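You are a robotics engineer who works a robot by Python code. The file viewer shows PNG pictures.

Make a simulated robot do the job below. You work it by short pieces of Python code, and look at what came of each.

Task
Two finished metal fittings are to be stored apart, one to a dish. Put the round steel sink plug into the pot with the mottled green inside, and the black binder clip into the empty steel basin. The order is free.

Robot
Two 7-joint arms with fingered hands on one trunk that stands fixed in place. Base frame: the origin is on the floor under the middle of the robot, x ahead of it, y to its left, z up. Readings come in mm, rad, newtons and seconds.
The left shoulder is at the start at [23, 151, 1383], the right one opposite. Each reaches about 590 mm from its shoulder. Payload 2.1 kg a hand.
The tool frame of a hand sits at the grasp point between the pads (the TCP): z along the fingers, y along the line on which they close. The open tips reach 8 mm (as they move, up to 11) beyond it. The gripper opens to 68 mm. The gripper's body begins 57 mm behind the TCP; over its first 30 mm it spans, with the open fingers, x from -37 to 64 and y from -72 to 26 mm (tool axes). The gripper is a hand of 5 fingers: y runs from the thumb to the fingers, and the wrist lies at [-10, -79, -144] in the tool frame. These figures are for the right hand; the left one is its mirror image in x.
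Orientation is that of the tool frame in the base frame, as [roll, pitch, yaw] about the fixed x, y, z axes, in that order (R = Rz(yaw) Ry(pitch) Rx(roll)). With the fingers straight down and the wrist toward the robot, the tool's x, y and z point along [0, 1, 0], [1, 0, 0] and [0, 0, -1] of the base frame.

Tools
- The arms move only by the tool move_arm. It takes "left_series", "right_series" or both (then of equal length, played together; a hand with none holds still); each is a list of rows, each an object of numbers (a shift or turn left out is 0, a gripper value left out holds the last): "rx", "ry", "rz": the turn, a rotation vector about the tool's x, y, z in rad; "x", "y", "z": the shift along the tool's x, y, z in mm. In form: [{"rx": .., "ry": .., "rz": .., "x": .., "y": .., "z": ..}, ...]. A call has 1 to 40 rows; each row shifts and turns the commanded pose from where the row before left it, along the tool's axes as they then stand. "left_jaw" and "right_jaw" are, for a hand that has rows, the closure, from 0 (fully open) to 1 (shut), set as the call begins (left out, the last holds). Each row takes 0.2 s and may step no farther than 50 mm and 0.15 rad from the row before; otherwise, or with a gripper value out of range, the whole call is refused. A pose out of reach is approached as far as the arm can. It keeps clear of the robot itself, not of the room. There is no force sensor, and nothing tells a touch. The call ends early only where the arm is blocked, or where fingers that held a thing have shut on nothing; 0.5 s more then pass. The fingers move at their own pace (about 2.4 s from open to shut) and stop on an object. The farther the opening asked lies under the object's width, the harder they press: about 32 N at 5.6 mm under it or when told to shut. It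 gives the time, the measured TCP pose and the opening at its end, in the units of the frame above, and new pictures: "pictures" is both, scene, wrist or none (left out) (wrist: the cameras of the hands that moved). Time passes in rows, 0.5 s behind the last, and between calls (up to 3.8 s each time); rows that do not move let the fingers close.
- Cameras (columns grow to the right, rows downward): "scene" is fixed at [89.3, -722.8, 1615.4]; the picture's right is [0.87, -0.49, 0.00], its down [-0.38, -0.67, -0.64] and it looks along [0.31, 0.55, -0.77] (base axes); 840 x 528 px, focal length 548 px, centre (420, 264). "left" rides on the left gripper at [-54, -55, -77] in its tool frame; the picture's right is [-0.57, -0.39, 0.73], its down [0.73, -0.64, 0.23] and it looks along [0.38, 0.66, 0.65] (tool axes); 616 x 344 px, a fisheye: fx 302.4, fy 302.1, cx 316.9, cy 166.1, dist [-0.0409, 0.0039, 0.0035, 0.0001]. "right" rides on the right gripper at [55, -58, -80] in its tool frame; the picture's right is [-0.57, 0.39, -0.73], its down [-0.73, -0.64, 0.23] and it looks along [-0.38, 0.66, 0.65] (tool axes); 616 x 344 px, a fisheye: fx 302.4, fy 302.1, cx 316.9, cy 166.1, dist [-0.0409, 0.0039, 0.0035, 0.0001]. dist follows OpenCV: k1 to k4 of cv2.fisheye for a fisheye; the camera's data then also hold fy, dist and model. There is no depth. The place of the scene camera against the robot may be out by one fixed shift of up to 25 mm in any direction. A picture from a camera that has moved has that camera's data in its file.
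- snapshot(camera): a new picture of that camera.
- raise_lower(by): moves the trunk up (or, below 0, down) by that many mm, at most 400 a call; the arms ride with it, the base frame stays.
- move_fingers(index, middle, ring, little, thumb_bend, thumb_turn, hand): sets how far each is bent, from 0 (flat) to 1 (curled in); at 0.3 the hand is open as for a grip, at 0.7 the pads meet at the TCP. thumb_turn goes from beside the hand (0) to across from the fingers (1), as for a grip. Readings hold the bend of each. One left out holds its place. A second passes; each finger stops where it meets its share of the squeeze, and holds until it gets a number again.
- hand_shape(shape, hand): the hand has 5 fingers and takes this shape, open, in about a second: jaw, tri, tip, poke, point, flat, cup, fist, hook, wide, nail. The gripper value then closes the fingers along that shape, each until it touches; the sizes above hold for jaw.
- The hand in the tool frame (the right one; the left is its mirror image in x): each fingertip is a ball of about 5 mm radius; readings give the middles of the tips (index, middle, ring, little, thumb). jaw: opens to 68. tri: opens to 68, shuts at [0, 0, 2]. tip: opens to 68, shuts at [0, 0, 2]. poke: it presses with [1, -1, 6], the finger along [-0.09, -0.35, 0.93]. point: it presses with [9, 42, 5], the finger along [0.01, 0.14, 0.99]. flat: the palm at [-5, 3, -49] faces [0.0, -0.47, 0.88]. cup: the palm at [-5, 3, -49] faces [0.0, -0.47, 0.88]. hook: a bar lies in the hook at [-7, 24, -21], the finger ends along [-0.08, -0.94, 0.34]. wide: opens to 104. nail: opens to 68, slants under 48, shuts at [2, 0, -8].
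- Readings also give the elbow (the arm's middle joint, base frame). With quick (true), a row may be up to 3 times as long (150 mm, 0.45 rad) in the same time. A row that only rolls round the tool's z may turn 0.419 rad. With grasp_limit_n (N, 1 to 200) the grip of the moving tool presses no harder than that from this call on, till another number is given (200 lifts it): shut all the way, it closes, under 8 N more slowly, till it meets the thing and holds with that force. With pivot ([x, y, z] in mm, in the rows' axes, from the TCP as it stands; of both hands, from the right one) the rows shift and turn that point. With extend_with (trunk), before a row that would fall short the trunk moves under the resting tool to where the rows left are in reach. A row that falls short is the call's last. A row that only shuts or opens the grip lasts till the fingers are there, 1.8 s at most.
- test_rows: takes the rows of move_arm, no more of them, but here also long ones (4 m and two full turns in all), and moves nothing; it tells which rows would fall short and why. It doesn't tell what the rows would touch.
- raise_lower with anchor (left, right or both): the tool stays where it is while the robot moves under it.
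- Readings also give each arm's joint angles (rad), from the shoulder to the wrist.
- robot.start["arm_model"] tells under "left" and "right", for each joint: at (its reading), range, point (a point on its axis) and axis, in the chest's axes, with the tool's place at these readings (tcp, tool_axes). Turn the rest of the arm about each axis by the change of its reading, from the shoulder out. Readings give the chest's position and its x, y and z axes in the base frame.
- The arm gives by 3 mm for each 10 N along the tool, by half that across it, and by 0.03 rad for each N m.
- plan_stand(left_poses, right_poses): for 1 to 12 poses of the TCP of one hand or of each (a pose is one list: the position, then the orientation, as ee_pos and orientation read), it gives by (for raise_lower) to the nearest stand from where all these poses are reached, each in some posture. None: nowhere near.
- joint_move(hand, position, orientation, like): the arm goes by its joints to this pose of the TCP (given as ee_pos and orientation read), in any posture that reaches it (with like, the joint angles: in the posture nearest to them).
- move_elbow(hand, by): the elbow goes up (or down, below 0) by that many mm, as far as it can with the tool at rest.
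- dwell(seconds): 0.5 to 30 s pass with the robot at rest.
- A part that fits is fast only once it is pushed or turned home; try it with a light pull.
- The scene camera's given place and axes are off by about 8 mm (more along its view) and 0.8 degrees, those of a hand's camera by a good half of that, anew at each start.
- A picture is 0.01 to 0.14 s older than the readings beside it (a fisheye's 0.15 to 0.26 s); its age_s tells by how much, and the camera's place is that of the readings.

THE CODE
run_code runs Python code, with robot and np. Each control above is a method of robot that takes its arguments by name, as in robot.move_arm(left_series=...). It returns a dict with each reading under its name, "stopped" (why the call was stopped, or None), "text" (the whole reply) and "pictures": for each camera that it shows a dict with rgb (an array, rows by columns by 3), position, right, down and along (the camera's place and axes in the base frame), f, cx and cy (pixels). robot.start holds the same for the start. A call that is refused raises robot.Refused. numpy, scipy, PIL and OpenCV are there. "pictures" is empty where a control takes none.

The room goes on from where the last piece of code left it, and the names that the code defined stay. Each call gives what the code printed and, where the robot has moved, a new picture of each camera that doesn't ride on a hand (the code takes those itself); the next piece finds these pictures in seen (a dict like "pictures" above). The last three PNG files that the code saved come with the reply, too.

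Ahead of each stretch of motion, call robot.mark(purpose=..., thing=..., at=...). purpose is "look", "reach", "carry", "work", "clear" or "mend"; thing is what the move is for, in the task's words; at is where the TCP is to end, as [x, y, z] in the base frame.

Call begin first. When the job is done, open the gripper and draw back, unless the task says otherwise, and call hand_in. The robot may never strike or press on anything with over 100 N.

Request:
begin()

```text
The code runs in /workdir/runs/start0.
time_s: 0.0
left_ee_pos: [300.5, -7.9, 1189.5]
left_orientation: [-3.14, -0.001, 1.571]
left_width: 67.9
left_shape: jaw
left_bend: [0.3, 0.3, 0.3, 0.3, 0.3, 0.97]
left_fingertips: [[-4.1, 37.7, 1.9], [7.0, 38.6, 2.9], [18.4, 38.2, -0.2], [28.4, 37.6, -12.4], [-0.4, -38.5, 1.8]]
left_joint angles: [0.511, 0.014, -0.78, 2.122, -0.103, -2.005, 0.733]
left_elbow: [143.7, 136.3, 1199.0]
right_ee_pos: [106.6, -398.0, 1131.9]
right_orientation: [-3.14, -0.001, 1.57]
right_width: 67.9
right_shape: jaw
right_bend: [0.3, 0.3, 0.3, 0.3, 0.3, 0.97]
right_fingertips: [[3.5, 37.8, 2.5], [-6.6, 38.5, 3.7], [-18.3, 39.1, -0.1], [-28.5, 36.9, -12.1], [0.1, -38.7, 0.7]]
right_joint angles: [-0.696, 0.361, 1.246, 1.963, 1.286, -1.426, -0.763]
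right_elbow: [-99.6, -254.0, 1229.6]
trunk travel left (down, up): [-621.0, 282.0]
chest position: [3.9, -2.5, 1382.1]
chest axes: [[0.9999, 0.0, -0.0127], [0.0, 1.0, 0.0019], [0.0127, -0.0019, 0.9999]]
at 0 s; pictures: scene
```

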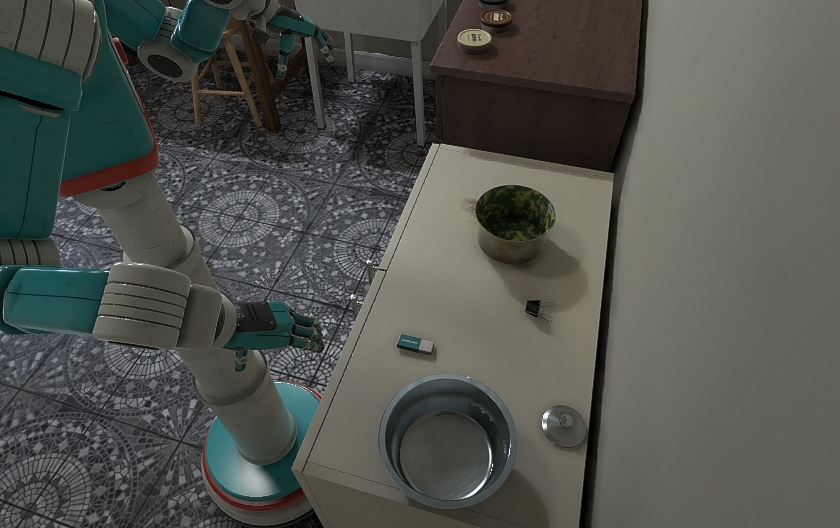

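```python
import numpy as np, cv2
from PIL import Image
print(robot.start.keys())
print(robot.start['arm_model'])
S=robot.start['pictures']['scene']
print({k:v for k,v in S.items() if k!='rgb'})
def save(p,name,box=None,sc=1):
    im=Image.fromarray(p['rgb'])
    if box: im=im.crop(box)
    im=im.resize((int(im.width*sc),int(im.height*sc)),Image.BICUBIC); im.save(name)
save(S,'s.png',(360,160,640,528),4)
L0=robot.snapshot(camera='left');R0=robot.snapshot(camera='right')
print(L0['text']);print(R0['text'])
L0=L0['pictures']['left'];R0=R0['pictures']['right']
print({k:v for k,v in L0.items() if k!='rgb'});print({k:v for k,v in R0.items() if k!='rgb'})
save(L0,'l.png',None,2);save(R0,'r.png',None,2)
```

```text
dict_keys(['stopped', 'text', 'time_s', 'left_ee_pos', 'left_orientation', 'left_width', 'left_shape', 'left_bend', 'left_fingertips', 'left_joint angles', 'left_elbow', 'right_ee_pos', 'right_orientation', 'right_width', 'right_shape', 'right_bend', 'right_fingertips', 'right_joint angles', 'right_elbow', 'trunk travel left (down, up)', 'chest position', 'chest axes', 'pictures', 'arm_model'])
{'left': {'at': [0.51051, 0.01379, -0.78051, 2.12162, -0.10245, -2.00486, 0.73339], 'range': [[-1.15192, 2.96706], [-0.40143, 2.56563], [-2.56563, 2.56563], [0.03491, 2.51327], [-2.86234, 2.86234], [-2.00713, 2.00713], [-3.00197, 3.00197]], 'point': [[18.0, 94.2, 0.0], [18.0, 153.4, -0.1], [50.1, 154.2, -57.2], [140.8, 138.2, -181.8], [177.4, 90.1, -147.9], [215.2, 7.1, -45.6], [248.8, 7.0, -89.0]], 'axis': [[0.0, -1.0, 0.0019], [0.8717, 0.0009, 0.49], [-0.4899, -0.0121, 0.8717], [-0.6086, -0.7111, -0.352], [-0.2754, 0.6054, -0.7468], [-0.5293, -0.744, -0.4079], [-0.6123, 0.0021, 0.7906]], 'slides': [False, False, False, False, False, False, False], 'tcp': [296.3, -3.2, -188.3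], 'tool_axes': [[0.0, 1.0, -0.0027], [0.9999, 0.0, 0.0132], [0.0132, -0.0027, -0.9999]]}, 'right': {'at': [-0.69569, 0.36146, 1.24634, 1.9635, 1.28561, -1.42628, -0.76323], 'range': [[-1.15192, 2.96706], [-0.40143, 2.56563], [-2.56563, 2.56563], [0.03491, 2.51327], [-2.86234, 2.86234], [-2.00713, 2.00713], [-3.00197, 3.00197]], 'point': [[17.9, -89.1, 0.4], [17.9, -148.3, 0.5], [-21.3, -171.5, -46.6], [-101.1, -248.3, -155.0], [-68.5, -309.3, -150.2], [21.1, -402.9, -105.5], [54.8, -403.1, -149.0]], 'axis': [[0.0, -1.0, 0.0019], [-0.7686, 0.0012, 0.6398], [-0.5984, -0.355, -0.7182], [-0.6563, -0.2969, 0.6936], [0.6535, -0.6831, 0.326], [-0.5464, -0.7238, -0.4213], [0.6124, -0.0021, -0.7906]], 'slides': [False, False, False, False, False, False, False], 'tcp': [102.2, -393.4, -248.3], 'tool_axes': [[-0.0001, 1.0, -0.0027], [0.9999, 0.0002, 0.0133], [0.0133, -0.0027, -0.9999]]}}
{'position': array([  89.3, -722.8, 1615.4]), 'right': array([ 0.8713, -0.4907,  0.    ]), 'down': array([-0.3789, -0.6728, -0.6354]), 'along': array([ 0.3118,  0.5536, -0.7722]), 'f': 547.9, 'cx': 420.0, 'cy': 264.0, 'age_s': 0.025}
taken
taken
{'position': array([ 246.2,  -62. , 1266.9]), 'right': array([-0.3869, -0.5667, -0.7274]), 'down': array([-0.6423,  0.7317, -0.2284]), 'along': array([ 0.6617,  0.3788, -0.6471]), 'f': 302.4, 'cx': 316.9, 'cy': 166.1, 'fy': 302.1, 'dist': array([-0.0409,  0.0039,  0.0035,  0.0001]), 'model': 'fisheye', 'age_s': 0.19}
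{'position': array([  48.1, -341.8, 1210.9]), 'right': array([ 0.3869, -0.5666,  0.7276]), 'down': array([-0.6414, -0.7322, -0.229 ]), 'along': array([ 0.6625, -0.378 , -0.6468]), 'f': 302.4, 'cx': 316.9, 'cy': 166.1, 'fy': 302.1, 'dist': array([-0.0409,  0.0039,  0.0035,  0.0001]), 'model': 'fisheye', 'age_s': 0.207}
at 0 s; pictures: s.png, l.png, r.png
```

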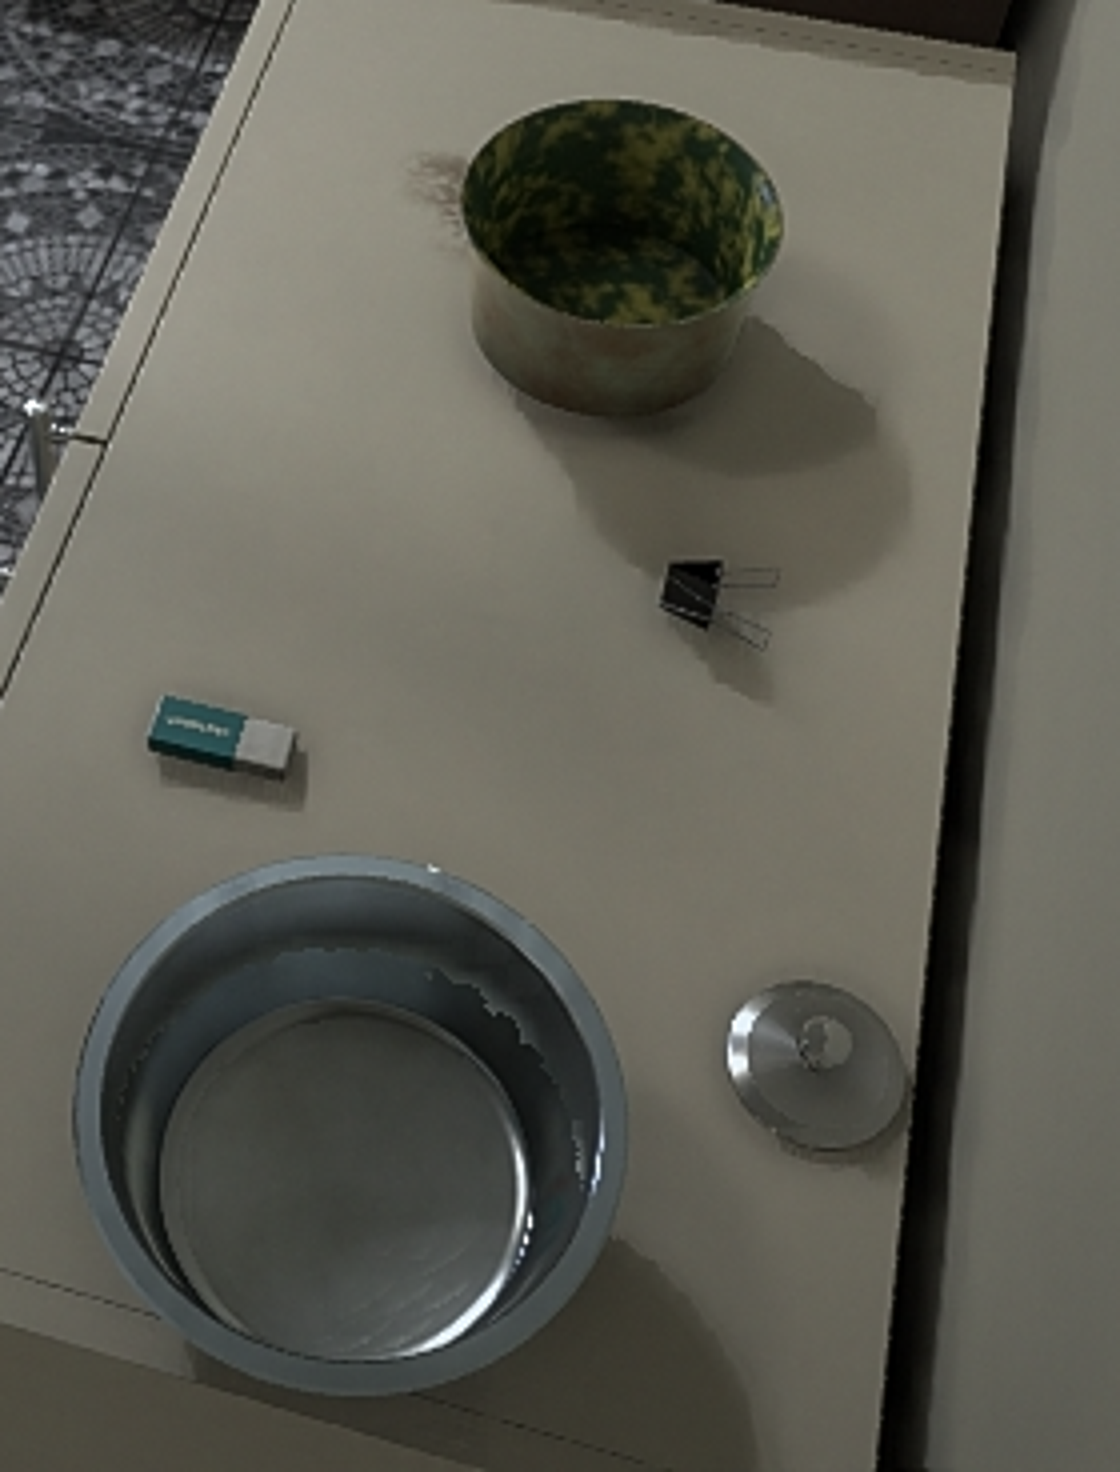

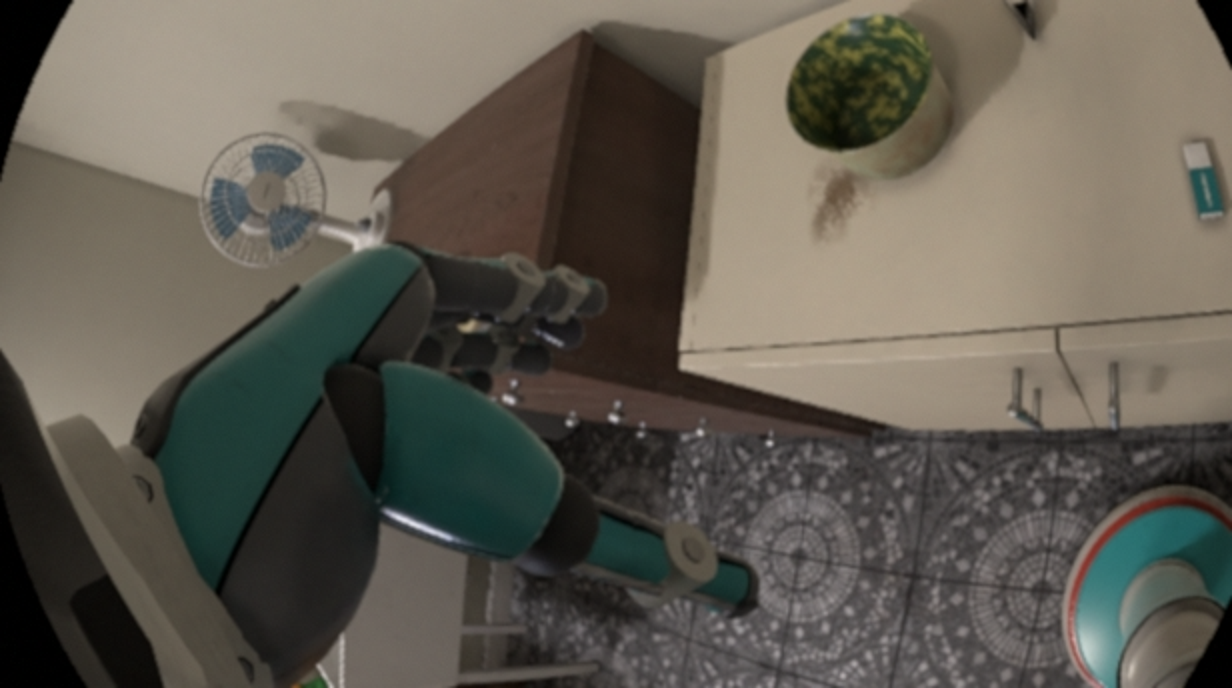

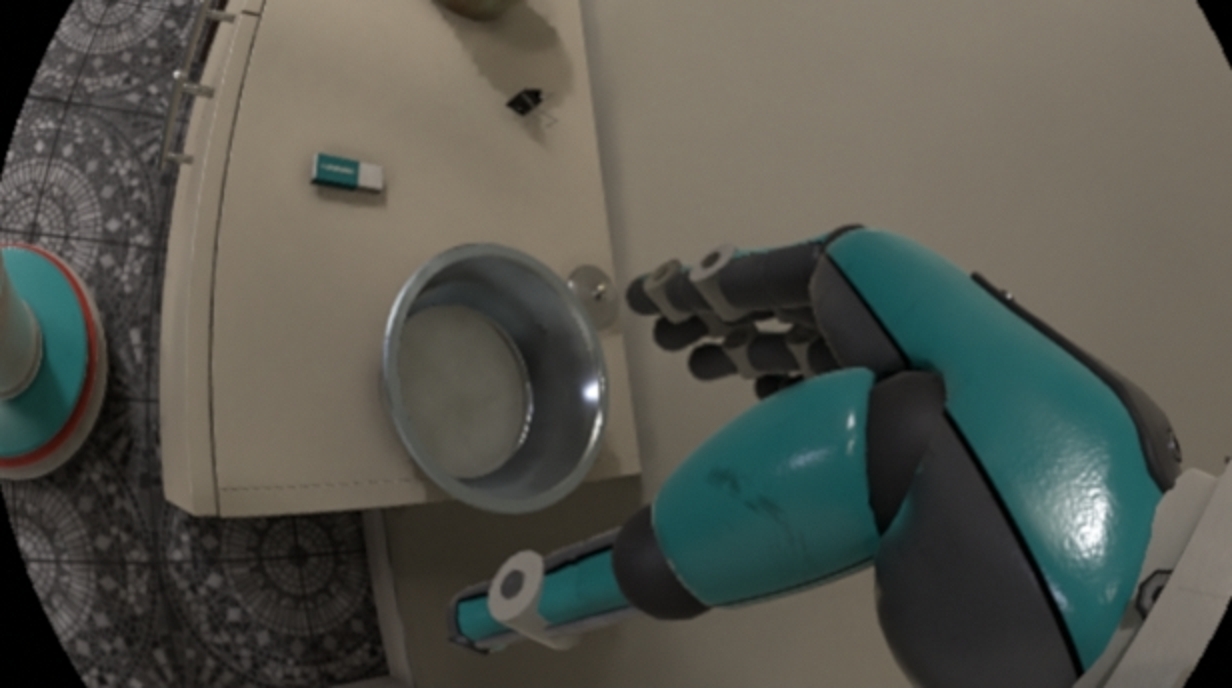

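```python
from scipy.spatial.transform import Rotation as Rot
def ray(p,u,v):
    if p.get('model')=='fisheye':
        K=np.array([[p['f'],0,p['cx']],[0,p['fy'],p['cy']],[0,0,1.]])
        x,y=cv2.fisheye.undistortPoints(np.array([[[u,v]]],float),K,np.array(p['dist'],float))[0,0]
    else:
        x,y=(u-p['cx'])/p['f'],(v-p['cy'])/p['f']
    d=x*p['right']+y*p['down']+p['along']
    return np.array(p['position'],float),d/np.linalg.norm(d)
def proj(p,X):
    X=np.atleast_2d(np.array(X,float))-p['position']
    c=np.stack([X@p['right'],X@p['down'],X@p['along']],1)
    if p.get('model')=='fisheye':
        r=np.hypot(c[:,0],c[:,1]); th=np.arctan2(r,c[:,2]); k=p['dist']
        td=th*(1+k[0]*th**2+k[1]*th**4+k[2]*th**6+k[3]*th**8)
        return np.stack([p['cx']+p['f']*td*c[:,0]/r,p['cy']+p['fy']*td*c[:,1]/r],1)
    return np.stack([p['cx']+p['f']*c[:,0]/c[:,2],p['cy']+p['f']*c[:,1]/c[:,2]],1)
def tri(*obs):
    A=np.zeros((3,3));b=np.zeros(3);rs=[ray(*o) for o in obs]
    for o,d in rs:
        M=np.eye(3)-np.outer(d,d);A+=M;b+=M@o
    X=np.linalg.solve(A,b)
    return X.round(1),[round(float(np.linalg.norm(np.cross(X-o,d))),1) for o,d in rs]
def onz(p,u,v,z):
    o,d=ray(p,u,v);return o+d*(z-o[2])/d[2]
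s=lambda u,v:(S,360+u/4,160+v/4)
l=lambda u,v:(L0,u/2,v/2)
r=lambda u,v:(R0,u/2,v/2)
print('eraser white',tri(s(267,742),l(1197,155),r(372,175)))
print('eraser green',tri(s(197,725),l(1207,190),r(337,168)))
print('door split',tri(s(107,443),l(1057,328),r(260,13)))
print('far left back corner',tri((S,613.5,173),l(707,59)))
print('far left front corner',tri((S,432,143.5),l(680,369)))
print('near right front corner',tri((S,302,472),r(218,516)))
print('clip',tri(s(690,592),r(525,101)))
print('clip tip',tri(s(660,607),r(507,104),l(1034,38)))
print('knob',tri(s(825,1040),r(603,290)))
save(S,'s.png',(525,390,605,460),12)
save(S,'s2.png',(510,285,570,335),16)
save(R0,'r.png',(230,20,330,180),7)
```

```text
eraser white (array([ 347.5, -297.5,  794.3]), [5.8, 8.5, 3.7])
eraser green (array([ 324.5, -275.6,  795.3]), [5.4, 9.0, 4.8])
door split (array([ 365.4, -103.3,  780.9]), [4.8, 8.1, 6.9])
far left back corner (array([ 944.6, -106.7,  786.5]), [5.0, 5.0])
far left front corner (array([640.7, 192.1, 782.2]), [5.0, 5.0])
near right front corner (array([  71.3, -392. ,  784.7]), [1.9, 1.9])
clip (array([ 547. , -325.3,  801.5]), [3.3, 3.3])
clip tip (array([ 544.2, -316.9,  786.3]), [7.7, 3.5, 8.6])
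knob (array([ 463.4, -524.2,  804.3]), [2.9, 2.9])
at 0 s; pictures: s.png, s2.png, r.png
```

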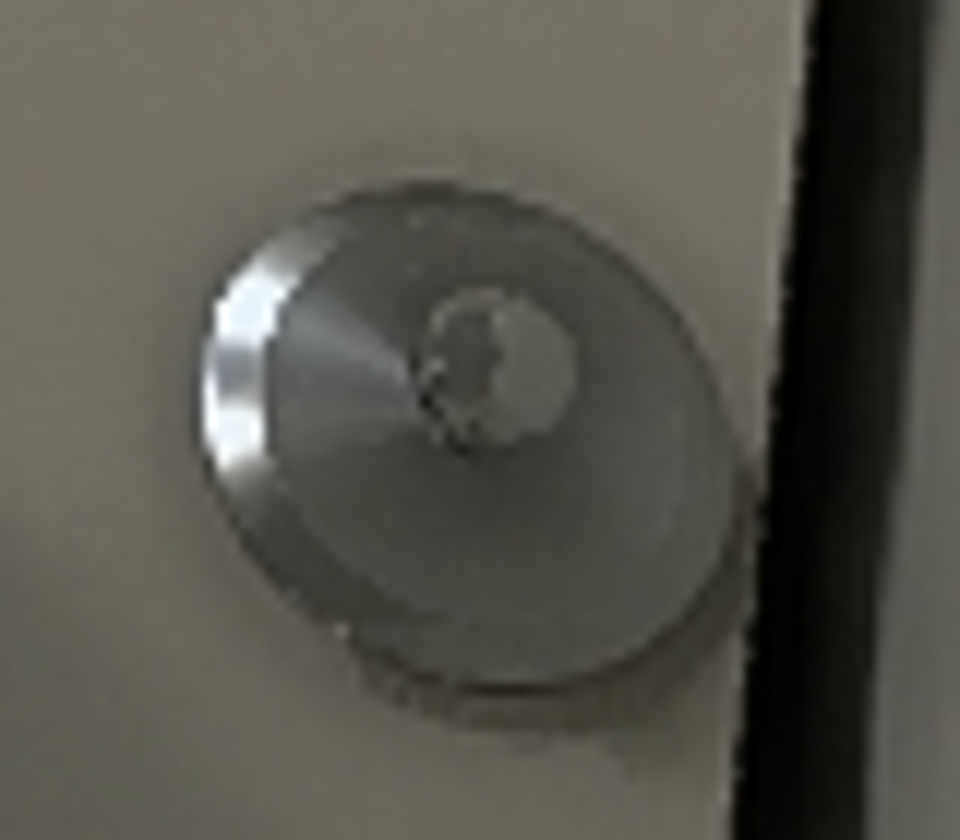

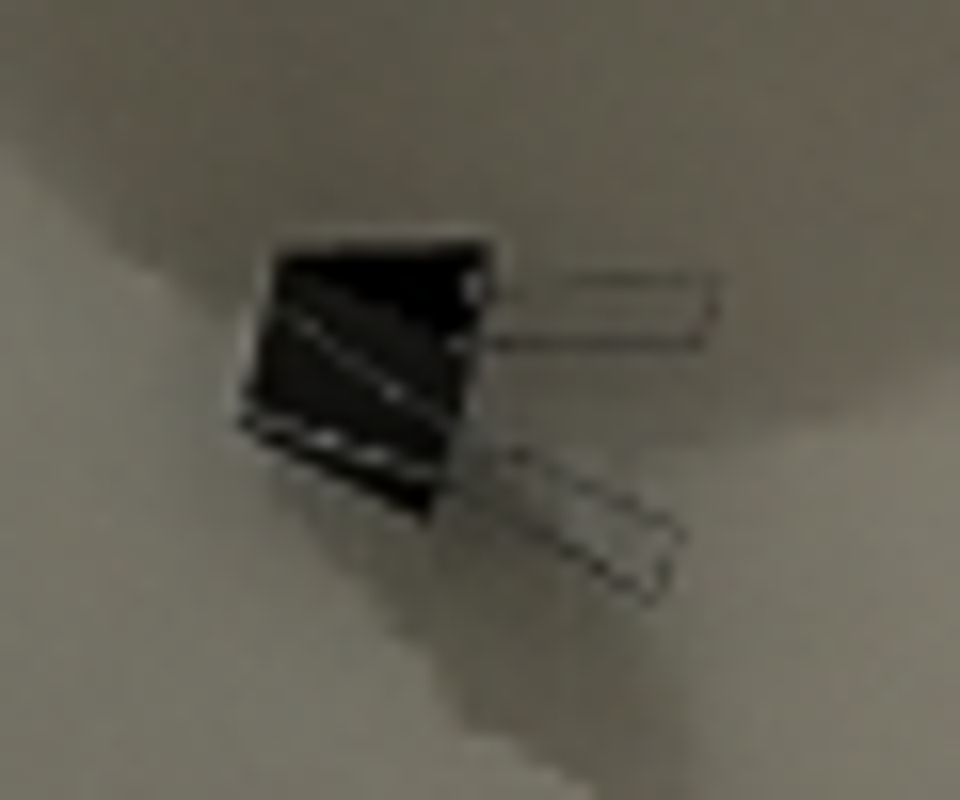

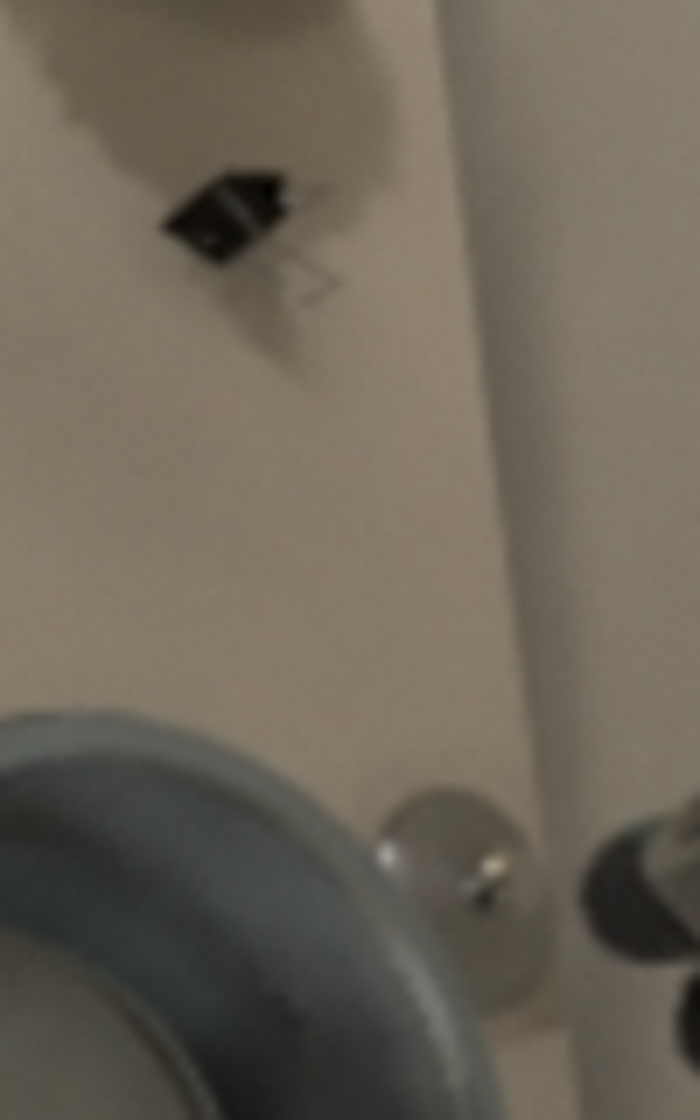

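```python
from scipy.optimize import least_squares
def fitcircle(obs,x0,z=None):
    def f(q):
        zz=q[3] if z is None else z
        return [np.linalg.norm(onz(*o,zz)[:2]-q[:2])-q[2] for o in obs]
    R=least_squares(f,x0 if z is None else x0[:3]);return R.x.round(1),R.fun.round(1)
basin=[s(75,1110),s(350,853),s(628,1130),s(350,1396),s(150,930),s(545,930),s(555,1305),s(150,1305)]
basinr=[r(385,350),r(480,243),r(608,400),r(515,513),r(420,270),r(565,285),r(580,480),r(420,465)]
print('basin',fitcircle(basin+basinr,[280,-460,100,870]))
pot=[s(461,200),s(610,98),s(785,220),s(640,326),s(505,130),s(730,135),s(745,290),s(510,283)]
potl=[l(787,100),l(870,15),l(934,62),l(840,151),l(815,40),l(900,122)]
print('pot',fitcircle(pot+potl,[600,-150,75,860]))
print('potbase',fitcircle([s(478,345),s(530,395),s(620,415),s(700,395),s(735,355)],[600,-150,75],782))
p12=lambda u,v:(S,525+u/12,390+v/12)
print('plug',fitcircle([p12(198,390),p12(430,182),p12(742,490),p12(520,695),p12(270,240),p12(650,290),p12(680,630),p12(290,580)],[460,-520,35],786))
for z in (795,805,815):print('knob',z,fitcircle([p12(420,365),p12(495,287),p12(578,370),p12(505,447)],[460,-520,10],z))
c16=lambda u,v:(S,510+u/16,285+v/16)
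for n,(u,v,z) in dict(tipb=(240,420,782),backb=(430,520,782),tipt=(275,260,814),b1=(492,243,814),b2=(475,340,814),h1t=(718,275,804),h1b=(703,345,792),h2t=(685,535,804),h2b=(660,605,792)).items(): print(n,onz(*c16(u,v),z).round(1))
print('back edge',onz(*s(1015,55),782),onz(*s(878,1460),782), onz(*r(580,0),782),onz(*r(641,472),782))
def pose(p,yaw,tilt=0):
    # yaw: heading of tool y ; tilt: fingers lean outward
    R=Rot.from_euler('z',yaw,degrees=True).as_matrix()@Rot.from_euler('y',-tilt,degrees=True).as_matrix()@np.array([[0,1,0],[1,0,0],[0,0,-1.]])
    return np.array(p,float),R
def pl(P): return list(map(float,P[0]))+list(map(float,Rot.from_matrix(P[1]).as_euler('xyz')))
for nm,p in dict(plug=[463,-524,800],clip=[547,-325,800],pot=[620,-150,800],basin=[280,-460,800]).items():
    for yaw in (-45,-20,0,20,45):
        o=robot.plan_stand(right_poses=[pl(pose(p,yaw))]); print(nm,yaw,o['text'])
```

```text
basin (array([ 274.3, -475.1,   98.3,  864.2]), array([-0.4, -2.6, -1.3,  2.2, -1.2, -0.7, -1.4,  1.6, -0. ,  2.8,  0.9,
       -1. ,  1.1,  1.5, -0.6, -0.8]))
pot (array([ 619.5, -163.8,   75.8,  870.7]), array([  6. ,  -4.5,  -3.2,   5.9,  -1.2,  -6.3,  -1.1,   7.4,   8. ,
        -1.3,  -5.8,   0.1,   6.7, -10.6]))
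potbase (array([ 622.6, -155.6,   70.2]), array([-0.2,  0.6, -0.6,  0.4, -0.1]))
plug (array([ 460. , -527.9,   34.7]), array([ 0.7,  0.4,  0.4,  0.5,  0.1, -1.1,  0.3, -1.3]))
knob 795 (array([ 464.9, -524.8,   10.7]), array([-0.4,  0.4, -0.4,  0.4]))
knob 805 (array([ 460.3, -527.2,   10.5]), array([-0.4,  0.4, -0.4,  0.4]))
knob 815 (array([ 455.8, -529.7,   10.4]), array([-0.4,  0.4, -0.4,  0.4]))
tipb [ 538.9 -318.1  782. ]
backb [ 549.5 -340.   782. ]
tipt [ 538. -318.  814.]
b1 [ 560.6 -328.1  814. ]
b2 [ 550.8 -337.8  814. ]
h1t [ 586.1 -339.3  804. ]
h1b [ 585.8 -340.6  792. ]
h2t [ 560.8 -365.5  804. ]
h2b [ 559.4 -366.3  792. ]
back edge [ 941.16111068 -109.92510704  782.        ] [ 387.76832149 -652.82262236  782.        ] [ 808.80512388 -240.42029975  782.        ] [ 367.73426256 -687.49940835  782.        ]
plug -45 by: None
plug -20 by: None
plug 0 by: None
plug 20 by: None
plug 45 by: None
clip -45 by: None
clip -20 by: None
clip 0 by: None
clip 20 by: None
clip 45 by: None
pot -45 by: None
pot -20 by: None
pot 0 by: None
pot 20 by: None
pot 45 by: None
basin -45 by: -400.0
basin -20 by: -400.0
basin 0 by: -400.0
basin 20 by: -400.0
basin 45 by: None
at 0 s; pictures: scene
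```

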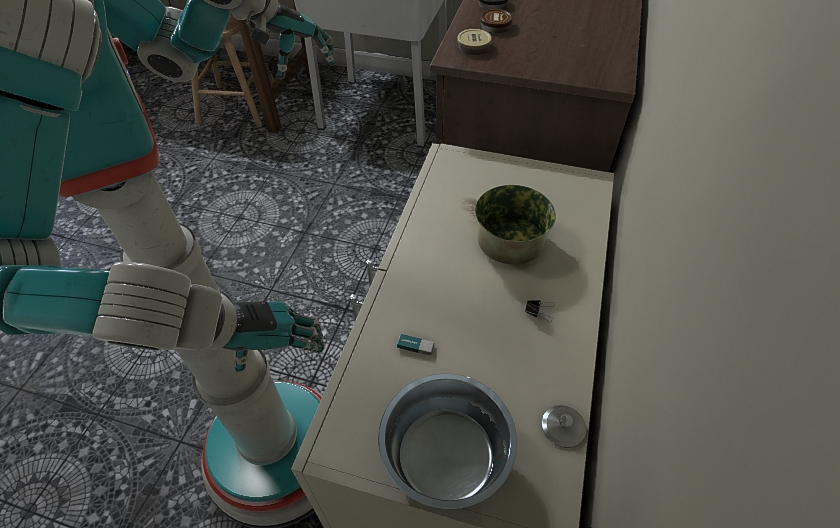

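```python
print(pose([0,0,0],0,20)[1])
for nm,p,yaws in [('plug',[461,-526,800],(-60,-40,-20)),('clip',[549,-327,805],(-45,-20,0,20,45)),('pot',[620,-157,810],(-20,0,20)),('pot',[590,-157,830],(-20,0,20)),('pot',[620,-157,900],(-20,0,20))]:
    for yaw in yaws:
        print(nm,p,yaw,[(t,robot.plan_stand(right_poses=[pl(pose(p,yaw,t))])['by']) for t in (5,10,15,20,25,30,40,50)])
```

```text
[[ 0.          0.93969262  0.34202014]
 [ 1.          0.          0.        ]
 [ 0.          0.34202014 -0.93969262]]
plug [461, -526, 800] -60 [(5, None), (10, None), (15, None), (20, None), (25, None), (30, None), (40, -600.0), (50, -600.0)]
plug [461, -526, 800] -40 [(5, None), (10, None), (15, None), (20, None), (25, None), (30, None), (40, -600.0), (50, -600.0)]
plug [461, -526, 800] -20 [(5, None), (10, None), (15, None), (20, None), (25, None), (30, None), (40, None), (50, -600.0)]
clip [549, -327, 805] -45 [(5, None), (10, None), (15, None), (20, -500.0), (25, -500.0), (30, -500.0), (40, -600.0), (50, -600.0)]
clip [549, -327, 805] -20 [(5, None), (10, None), (15, -500.0), (20, -500.0), (25, -500.0), (30, -500.0), (40, -600.0), (50, -600.0)]
clip [549, -327, 805] 0 [(5, None), (10, None), (15, None), (20, None), (25, -500.0), (30, -500.0), (40, -600.0), (50, -600.0)]
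clip [549, -327, 805] 20 [(5, None), (10, None), (15, None), (20, None), (25, None), (30, None), (40, None), (50, -600.0)]
clip [549, -327, 805] 45 [(5, None), (10, None), (15, None), (20, None), (25, None), (30, None), (40, None), (50, None)]
pot [620, -157, 810] -20 [(5, None), (10, None), (15, None), (20, None), (25, None), (30, None), (40, -600.0), (50, -600.0)]
pot [620, -157, 810] 0 [(5, None), (10, None), (15, None), (20, None), (25, None), (30, None), (40, -600.0), (50, -600.0)]
pot [620, -157, 810] 20 [(5, None), (10, None), (15, None), (20, None), (25, None), (30, None), (40, None), (50, -600.0)]
pot [590, -157, 830] -20 [(5, None), (10, None), (15, None), (20, None), (25, -500.0), (30, -500.0), (40, -500.0), (50, -600.0)]
pot [590, -157, 830] 0 [(5, None), (10, None), (15, None), (20, -500.0), (25, -500.0), (30, -500.0), (40, -500.0), (50, -600.0)]
pot [590, -157, 830] 20 [(5, None), (10, None), (15, None), (20, None), (25, None), (30, -500.0), (40, -500.0), (50, -600.0)]
pot [620, -157, 900] -20 [(5, None), (10, None), (15, None), (20, None), (25, None), (30, None), (40, None), (50, -500.0)]
pot [620, -157, 900] 0 [(5, None), (10, None), (15, None), (20, None), (25, None), (30, None), (40, None), (50, -500.0)]
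pot [620, -157, 900] 20 [(5, None), (10, None), (15, None), (20, None), (25, None), (30, None), (40, None), (50, None)]
at 0 s; pictures: scene
```

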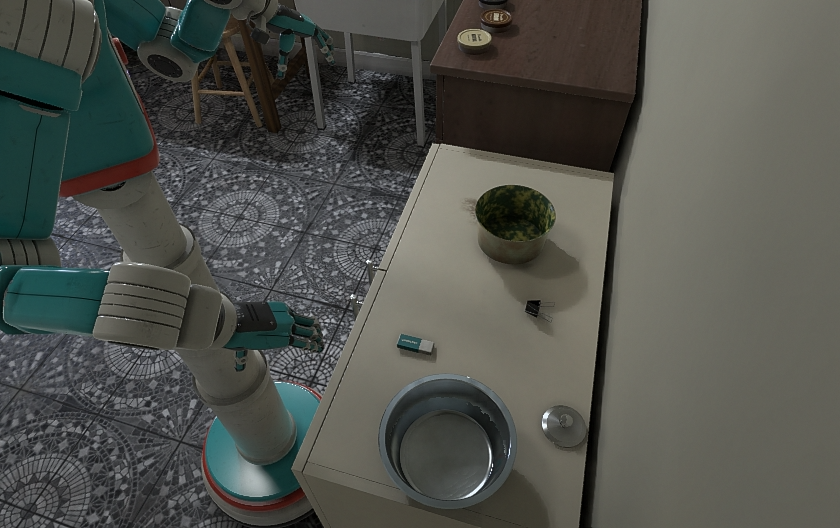

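```python
import time
AM=robot.start['arm_model']
def fk(side,q,chest=None):
    m=AM[side];R=np.eye(3);t=np.zeros(3);pts=[];axs=[]
    for i in range(7):
        p=np.array(m['point'][i]);a=np.array(m['axis'][i]);a=a/np.linalg.norm(a)
        pts.append(R@p+t);axs.append(R@a)
        Ri=Rot.from_rotvec(a*(q[i]-m['at'][i])).as_matrix()
        t=t+R@(p-Ri@p);R=R@Ri
    P=R@np.array(m['tcp'])+t;RT=R@np.array(m['tool_axes']).T;pts=np.array(pts)
    if chest is not None:
        c,C=chest;P=C@P+c;RT=C@RT;pts=pts@C.T+c
    return P,RT,pts
q=list(AM['right']['at'])
for e in (0.035,0.1,0.2,0.3,0.5,0.8):
    q[3]=e;P,RT,pts=fk('right',q);print(e,np.linalg.norm(pts[5]-pts[1]),RT.T@(pts[5]-P))
def cur(o,side='right'):
    return np.array(o[side+'_ee_pos'],float),Rot.from_euler('xyz',o[side+'_orientation']).as_matrix()
def row(A,B):
    d=A[1].T@(B[0]-A[0]);w=Rot.from_matrix(A[1].T@B[1]).as_rotvec()
    return dict(x=float(d[0]),y=float(d[1]),z=float(d[2]),rx=float(w[0]),ry=float(w[1]),rz=float(w[2]))
A=cur(robot.start)
for t in (0,20,30,35,40):
    t0=time.time();print(t,robot.test_rows(right_series=[row(A,pose([461,-526,800],-40,t))])['text'],time.time()-t0)
print('handles',tri(s(36,408),l(1013,410),r(222,-20)) , tri(s(36,408),l(1013,410)),tri((S,353,296),l(1116,420),r(179,75)))
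```

```text
0.035 420.82676609030887 [  -9.87745  -79.19455 -143.8387 ]
0.1 422.01178610797626 [  -9.87745  -79.19455 -143.8387 ]
0.2 422.96564370719165 [  -9.87745  -79.19455 -143.8387 ]
0.3 422.86395353945846 [  -9.87745  -79.19455 -143.8387 ]
0.5 419.4976014619557 [  -9.87745  -79.19455 -143.8387 ]
0.8 406.62378956364404 [  -9.87745  -79.19455 -143.8387 ]
0 right hand would fall short: row 1 (row 1: the arm is stretched; short by 268.0 mm and 0.367 rad; no clear posture reaches the last pose from here; with extend_with the robot looks for a place from which the rows are in reach)
right fingertips at the last pose, as now bent (base frame): [[491.0, -546.0, 799.0], [485.0, -555.0, 798.0], [478.0, -563.0, 801.0], [470.0, -570.0, 813.0], [429.0, -499.0, 800.0]] 0.6676139831542969
20 right hand would fall short: row 1 (row 1: the arm is stretched; short by 261.0 mm and 0.401 rad; the last pose is in reach with the trunk moved by -450.0 mm; with extend_with the robot looks for a place from which the rows are in reach)
right fingertips at the last pose, as now bent (base frame): [[490.0, -545.0, 812.0], [484.0, -554.0, 811.0], [476.0, -562.0, 814.0], [465.0, -565.0, 825.0], [431.0, -501.0, 786.0]] 0.6087646484375
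30 right hand would fall short: row 1 (row 1: the arm is stretched; short by 261.0 mm and 0.454 rad; the last pose is in reach with the trunk moved by -400.0 mm; with extend_with the robot looks for a place from which the rows are in reach)
right fingertips at the last pose, as now bent (base frame): [[488.0, -543.0, 818.0], [482.0, -552.0, 818.0], [473.0, -560.0, 820.0], [461.0, -562.0, 830.0], [434.0, -503.0, 780.0]] 0.5878078937530518
35 right hand would fall short: row 1 (row 1: the arm is stretched; short by 261.0 mm and 0.471 rad; the last pose is in reach with the trunk moved by -500.0 mm; with extend_with the robot looks for a place from which the rows are in reach)
right fingertips at the last pose, as now bent (base frame): [[486.0, -542.0, 821.0], [480.0, -551.0, 821.0], [472.0, -559.0, 823.0], [459.0, -561.0, 832.0], [435.0, -504.0, 777.0]] 0.5888357162475586
40 right hand would fall short: row 1 (row 1: the arm is stretched; short by 262.0 mm and 0.506 rad; the last pose is in reach with the trunk moved by -500.0 mm; with extend_with the robot looks for a place from which the rows are in reach)
right fingertips at the last pose, as now bent (base frame): [[485.0, -541.0, 824.0], [479.0, -550.0, 824.0], [470.0, -557.0, 826.0], [457.0, -559.0, 834.0], [437.0, -506.0, 775.0]] 0.5965886116027832
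handles (array([358.7, -34.7, 753. ]), [13.2, 3.1, 10.7]) (array([361.1, -31.7, 731.6]), [5.2, 5.2]) (array([288.4, -92.7, 729.4]), [1.9, 1.8, 3.6])
at 0 s; pictures: scene
```

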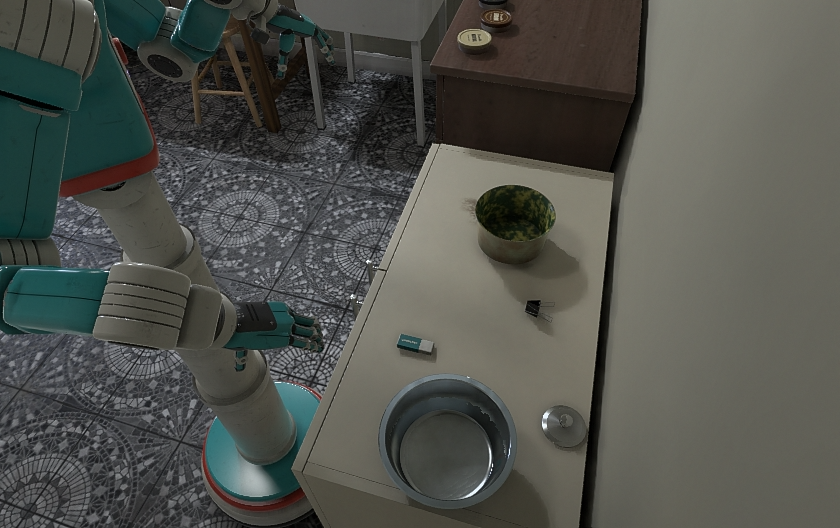

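```python
import re
def tst(P,A=A,side='right'):
    t=robot.test_rows(**{side+'_series':[row(A,P)]})['text']
    m=re.search(r'trunk moved by (-?[\d.]+)',t)
    return float(m.group(1)) if m else (None if 'fall short' in t else 0)
W=np.array([-10,-79,-144.])
for nm,p,yaws in [('plug',[461,-526,800],(-60,-45,-30)),('clip',[549,-327,805],(-45,-20,0,20,45)),('pot',[620,-157,810],(0,)),('pot',[620,-157,900],(0,))]:
    for yaw in yaws:
        out=[]
        for t in (0,5,10,15,20,25,30):
            P=pose(p,yaw,t);w=P[0]+P[1]@W
            out.append((t,tst(P),w.round().tolist()))
        print(nm,p,yaw,out)
```

```text
plug [461, -526, 800] -60 [(0, None, [413.0, -463.0, 944.0]), (5, None, [407.0, -452.0, 937.0]), (10, None, [401.0, -442.0, 928.0]), (15, None, [396.0, -433.0, 919.0]), (20, -500.0, [391.0, -424.0, 908.0]), (25, -450.0, [386.0, -416.0, 897.0]), (30, -450.0, [382.0, -409.0, 885.0])]
plug [461, -526, 800] -45 [(0, None, [398.0, -477.0, 944.0]), (5, None, [389.0, -469.0, 937.0]), (10, None, [381.0, -460.0, 928.0]), (15, None, [374.0, -453.0, 919.0]), (20, -450.0, [367.0, -446.0, 908.0]), (25, -450.0, [360.0, -439.0, 897.0]), (30, -400.0, [355.0, -434.0, 885.0])]
plug [461, -526, 800] -30 [(0, None, [388.0, -495.0, 944.0]), (5, None, [377.0, -489.0, 937.0]), (10, None, [367.0, -483.0, 928.0]), (15, None, [358.0, -478.0, 919.0]), (20, -500.0, [349.0, -473.0, 908.0]), (25, -450.0, [341.0, -468.0, 897.0]), (30, -450.0, [334.0, -464.0, 885.0])]
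clip [549, -327, 805] -45 [(0, None, [486.0, -278.0, 949.0]), (5, None, [477.0, -270.0, 942.0]), (10, -450.0, [469.0, -261.0, 933.0]), (15, -400.0, [462.0, -254.0, 924.0]), (20, -400.0, [455.0, -247.0, 913.0]), (25, -500.0, [448.0, -240.0, 902.0]), (30, -450.0, [443.0, -235.0, 890.0])]
clip [549, -327, 805] -20 [(0, None, [471.0, -309.0, 949.0]), (5, -450.0, [460.0, -305.0, 942.0]), (10, -400.0, [449.0, -301.0, 933.0]), (15, -400.0, [439.0, -298.0, 924.0]), (20, -450.0, [430.0, -294.0, 913.0]), (25, -450.0, [421.0, -291.0, 902.0]), (30, -400.0, [414.0, -288.0, 890.0])]
clip [549, -327, 805] 0 [(0, None, [470.0, -337.0, 949.0]), (5, None, [458.0, -337.0, 942.0]), (10, -450.0, [446.0, -337.0, 933.0]), (15, -450.0, [435.0, -337.0, 924.0]), (20, -400.0, [426.0, -337.0, 913.0]), (25, -500.0, [417.0, -337.0, 902.0]), (30, -450.0, [409.0, -337.0, 890.0])]
clip [549, -327, 805] 20 [(0, None, [478.0, -363.0, 949.0]), (5, None, [467.0, -368.0, 942.0]), (10, None, [456.0, -372.0, 933.0]), (15, None, [446.0, -375.0, 924.0]), (20, None, [436.0, -379.0, 913.0]), (25, -500.0, [428.0, -382.0, 902.0]), (30, -500.0, [420.0, -384.0, 890.0])]
clip [549, -327, 805] 45 [(0, None, [500.0, -390.0, 949.0]), (5, None, [492.0, -399.0, 942.0]), (10, None, [483.0, -407.0, 933.0]), (15, None, [476.0, -414.0, 924.0]), (20, None, [469.0, -421.0, 913.0]), (25, None, [462.0, -428.0, 902.0]), (30, None, [457.0, -433.0, 890.0])]
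pot [620, -157, 810] 0 [(0, None, [541.0, -167.0, 954.0]), (5, None, [529.0, -167.0, 947.0]), (10, None, [517.0, -167.0, 938.0]), (15, None, [506.0, -167.0, 929.0]), (20, -550.0, [497.0, -167.0, 918.0]), (25, -450.0, [488.0, -167.0, 907.0]), (30, -450.0, [480.0, -167.0, 895.0])]
pot [620, -157, 900] 0 [(0, None, [541.0, -167.0, 1044.0]), (5, None, [529.0, -167.0, 1037.0]), (10, None, [517.0, -167.0, 1028.0]), (15, None, [506.0, -167.0, 1019.0]), (20, None, [497.0, -167.0, 1008.0]), (25, None, [488.0, -167.0, 997.0]), (30, -400.0, [480.0, -167.0, 985.0])]
at 0 s; pictures: scene
```

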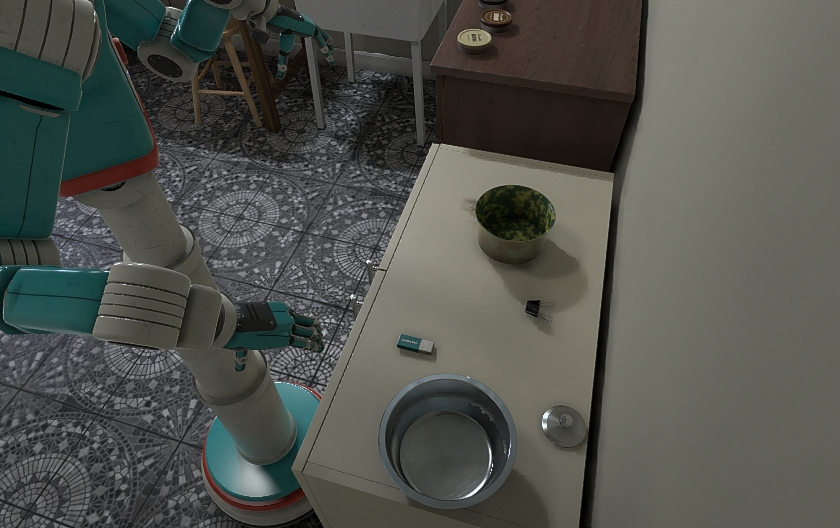

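```python
from PIL import ImageDraw
def over(p,name,box,sc,pts=(),lines=(),gamma=1.0,grid=0):
    a=(255*(p['rgb']/255.)**gamma).astype(np.uint8)
    im=Image.fromarray(a).crop(box);im=im.resize((int(im.width*sc),int(im.height*sc)),Image.BICUBIC);d=ImageDraw.Draw(im)
    T=lambda X:(proj(p,X)-np.array(box[:2]))*sc
    if len(pts):
        for u,v in T(pts): d.ellipse([u-3,v-3,u+3,v+3],outline=(255,0,0))
    for Ln in lines: d.line([tuple(x) for x in T(Ln)],fill=(255,255,0))
    im.save(name)
o=robot.start
def chest(o): return np.array(o['chest position'],float),np.array(o['chest axes']).T
def tips(o,side):
    P=cur(o,side);return P[0]+np.array(o[side+'_fingertips'])@P[1].T
P,RT,pts=fk('right',o['right_joint angles'],chest(o));print(P,pts.round())
over(S,'s.png',(0,230,340,400),4,np.vstack([tips(o,'right'),pts[3:],R0['position']]),gamma=0.7)
P,RT,pts=fk('left',o['left_joint angles'],chest(o))
over(S,'s2.png',(130,0,350,110),6,np.vstack([tips(o,'left'),pts[3:],L0['position']]),gamma=0.7)
over(S,'s3.png',(0,0,420,528),2.2,[[0,0,0],[0,0,100],[0,0,200],[0,0,400],[0,0,600],[0,0,800],[0,0,1000],[0,0,1200]],gamma=0.7)
```

```text
[ 102.81875564 -395.31270866 1131.57102048] [[  22.  -92. 1382.]
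 [  22. -151. 1382.]
 [ -18. -174. 1335.]
 [ -99. -250. 1228.]
 [ -67. -311. 1232.]
 [  24. -405. 1275.]
 [  57. -405. 1231.]]
at 0 s; pictures: s.png, s2.png, s3.png
```

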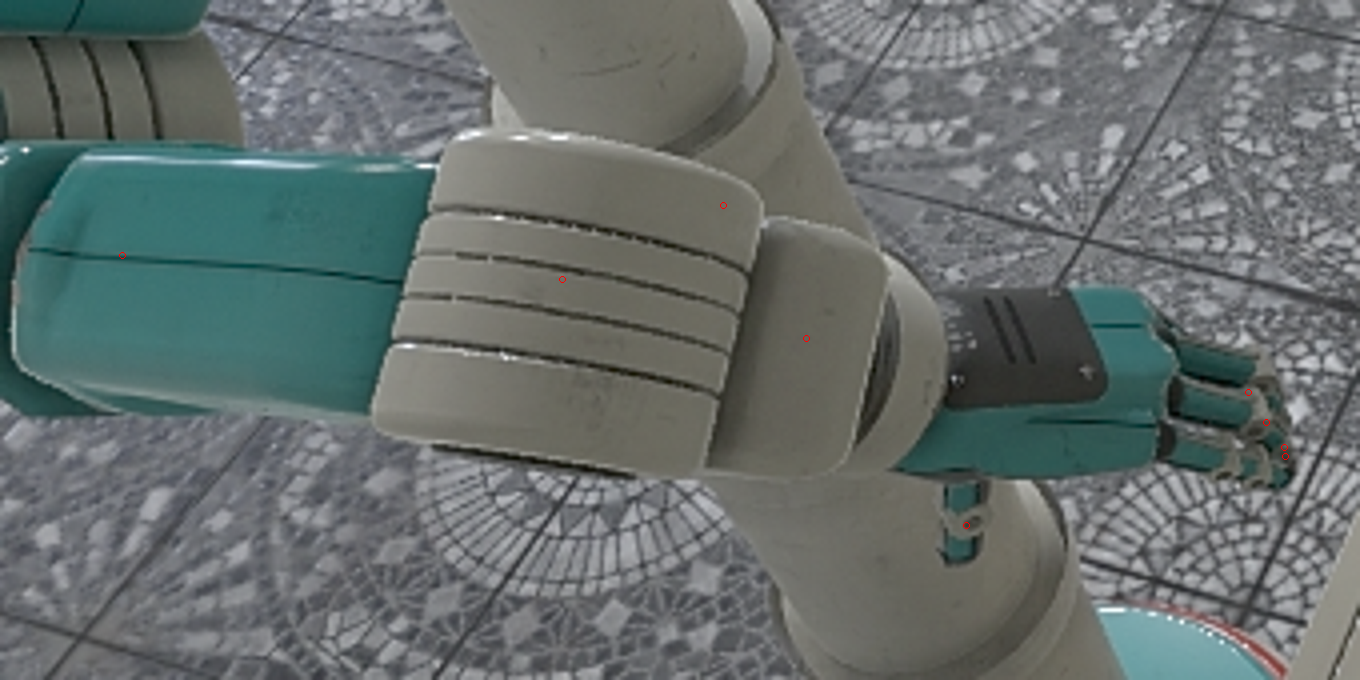

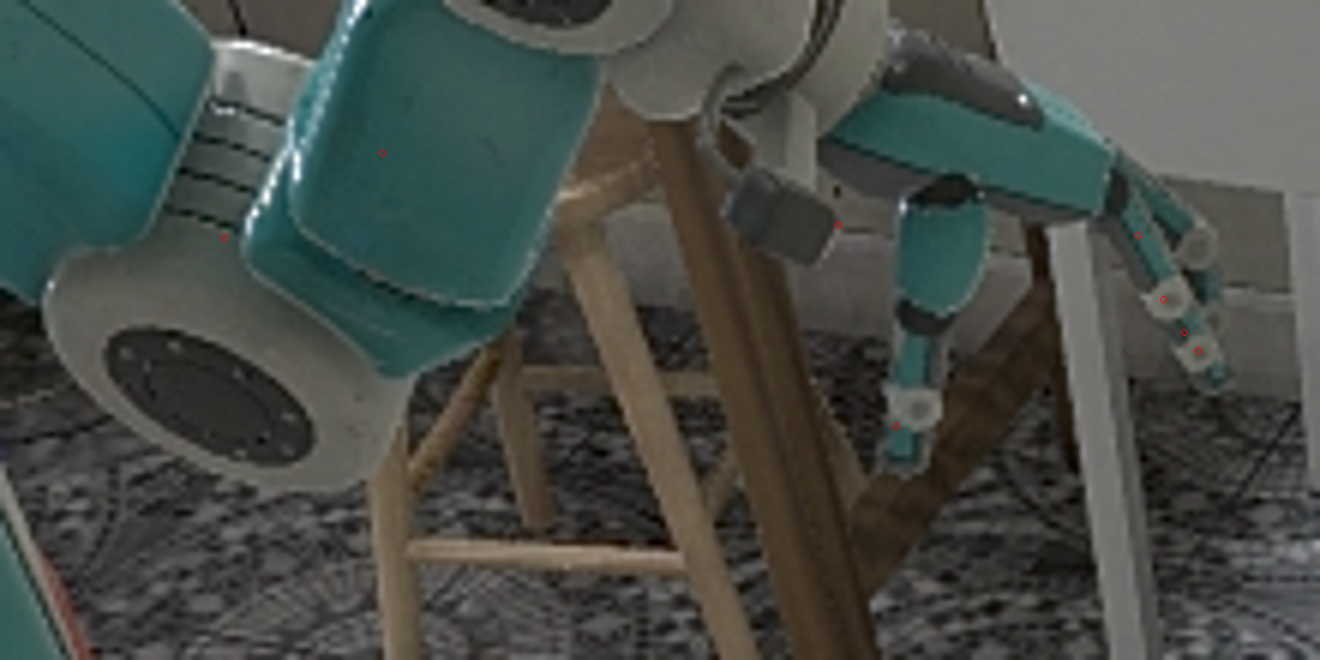

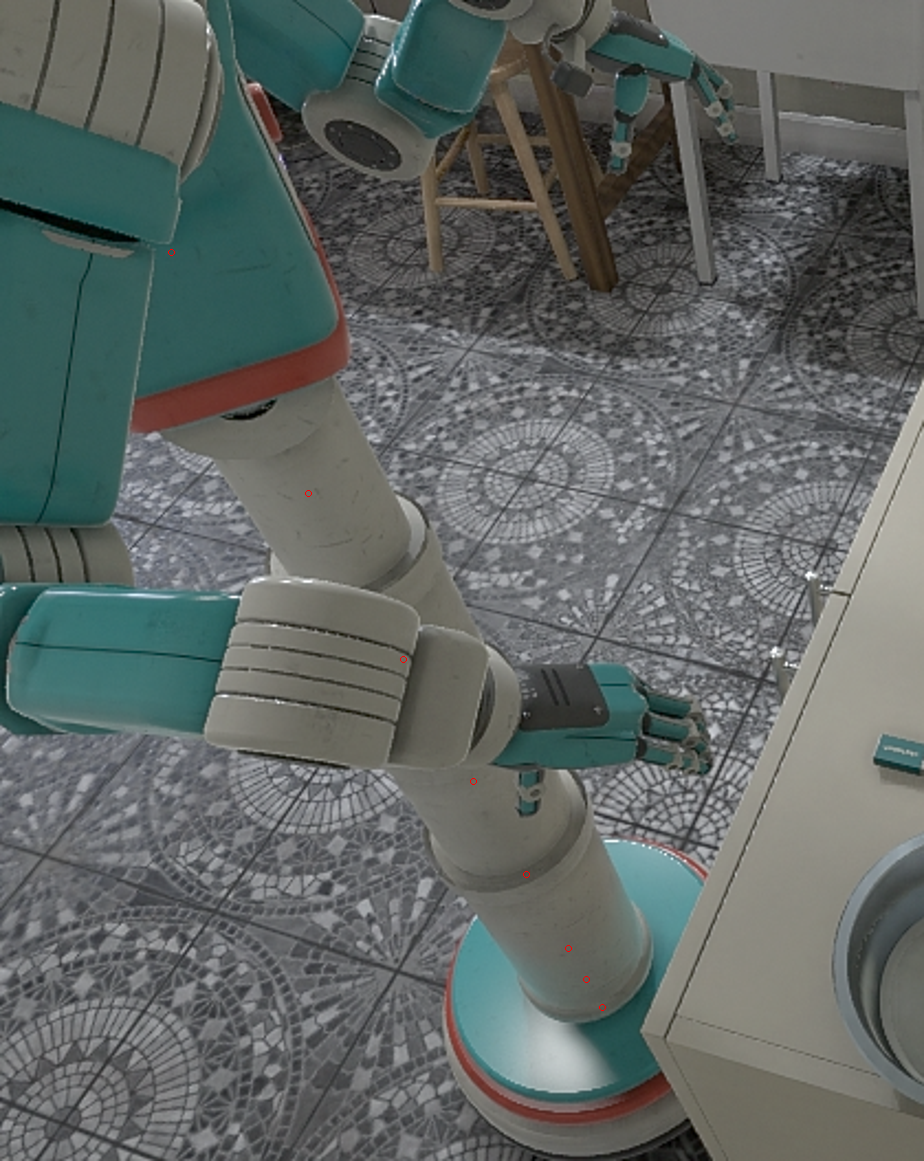

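```python
over(L0,'l.png',(260,0,616,344),4,tips(o,'left'),gamma=0.8)
over(R0,'r.png',(60,0,400,344),4,tips(o,'right'),gamma=0.8)
over(S,'s.png',(280,130,640,528),4,gamma=0.8)
```

```text
at 0 s; pictures: l.png, r.png, s.png
```

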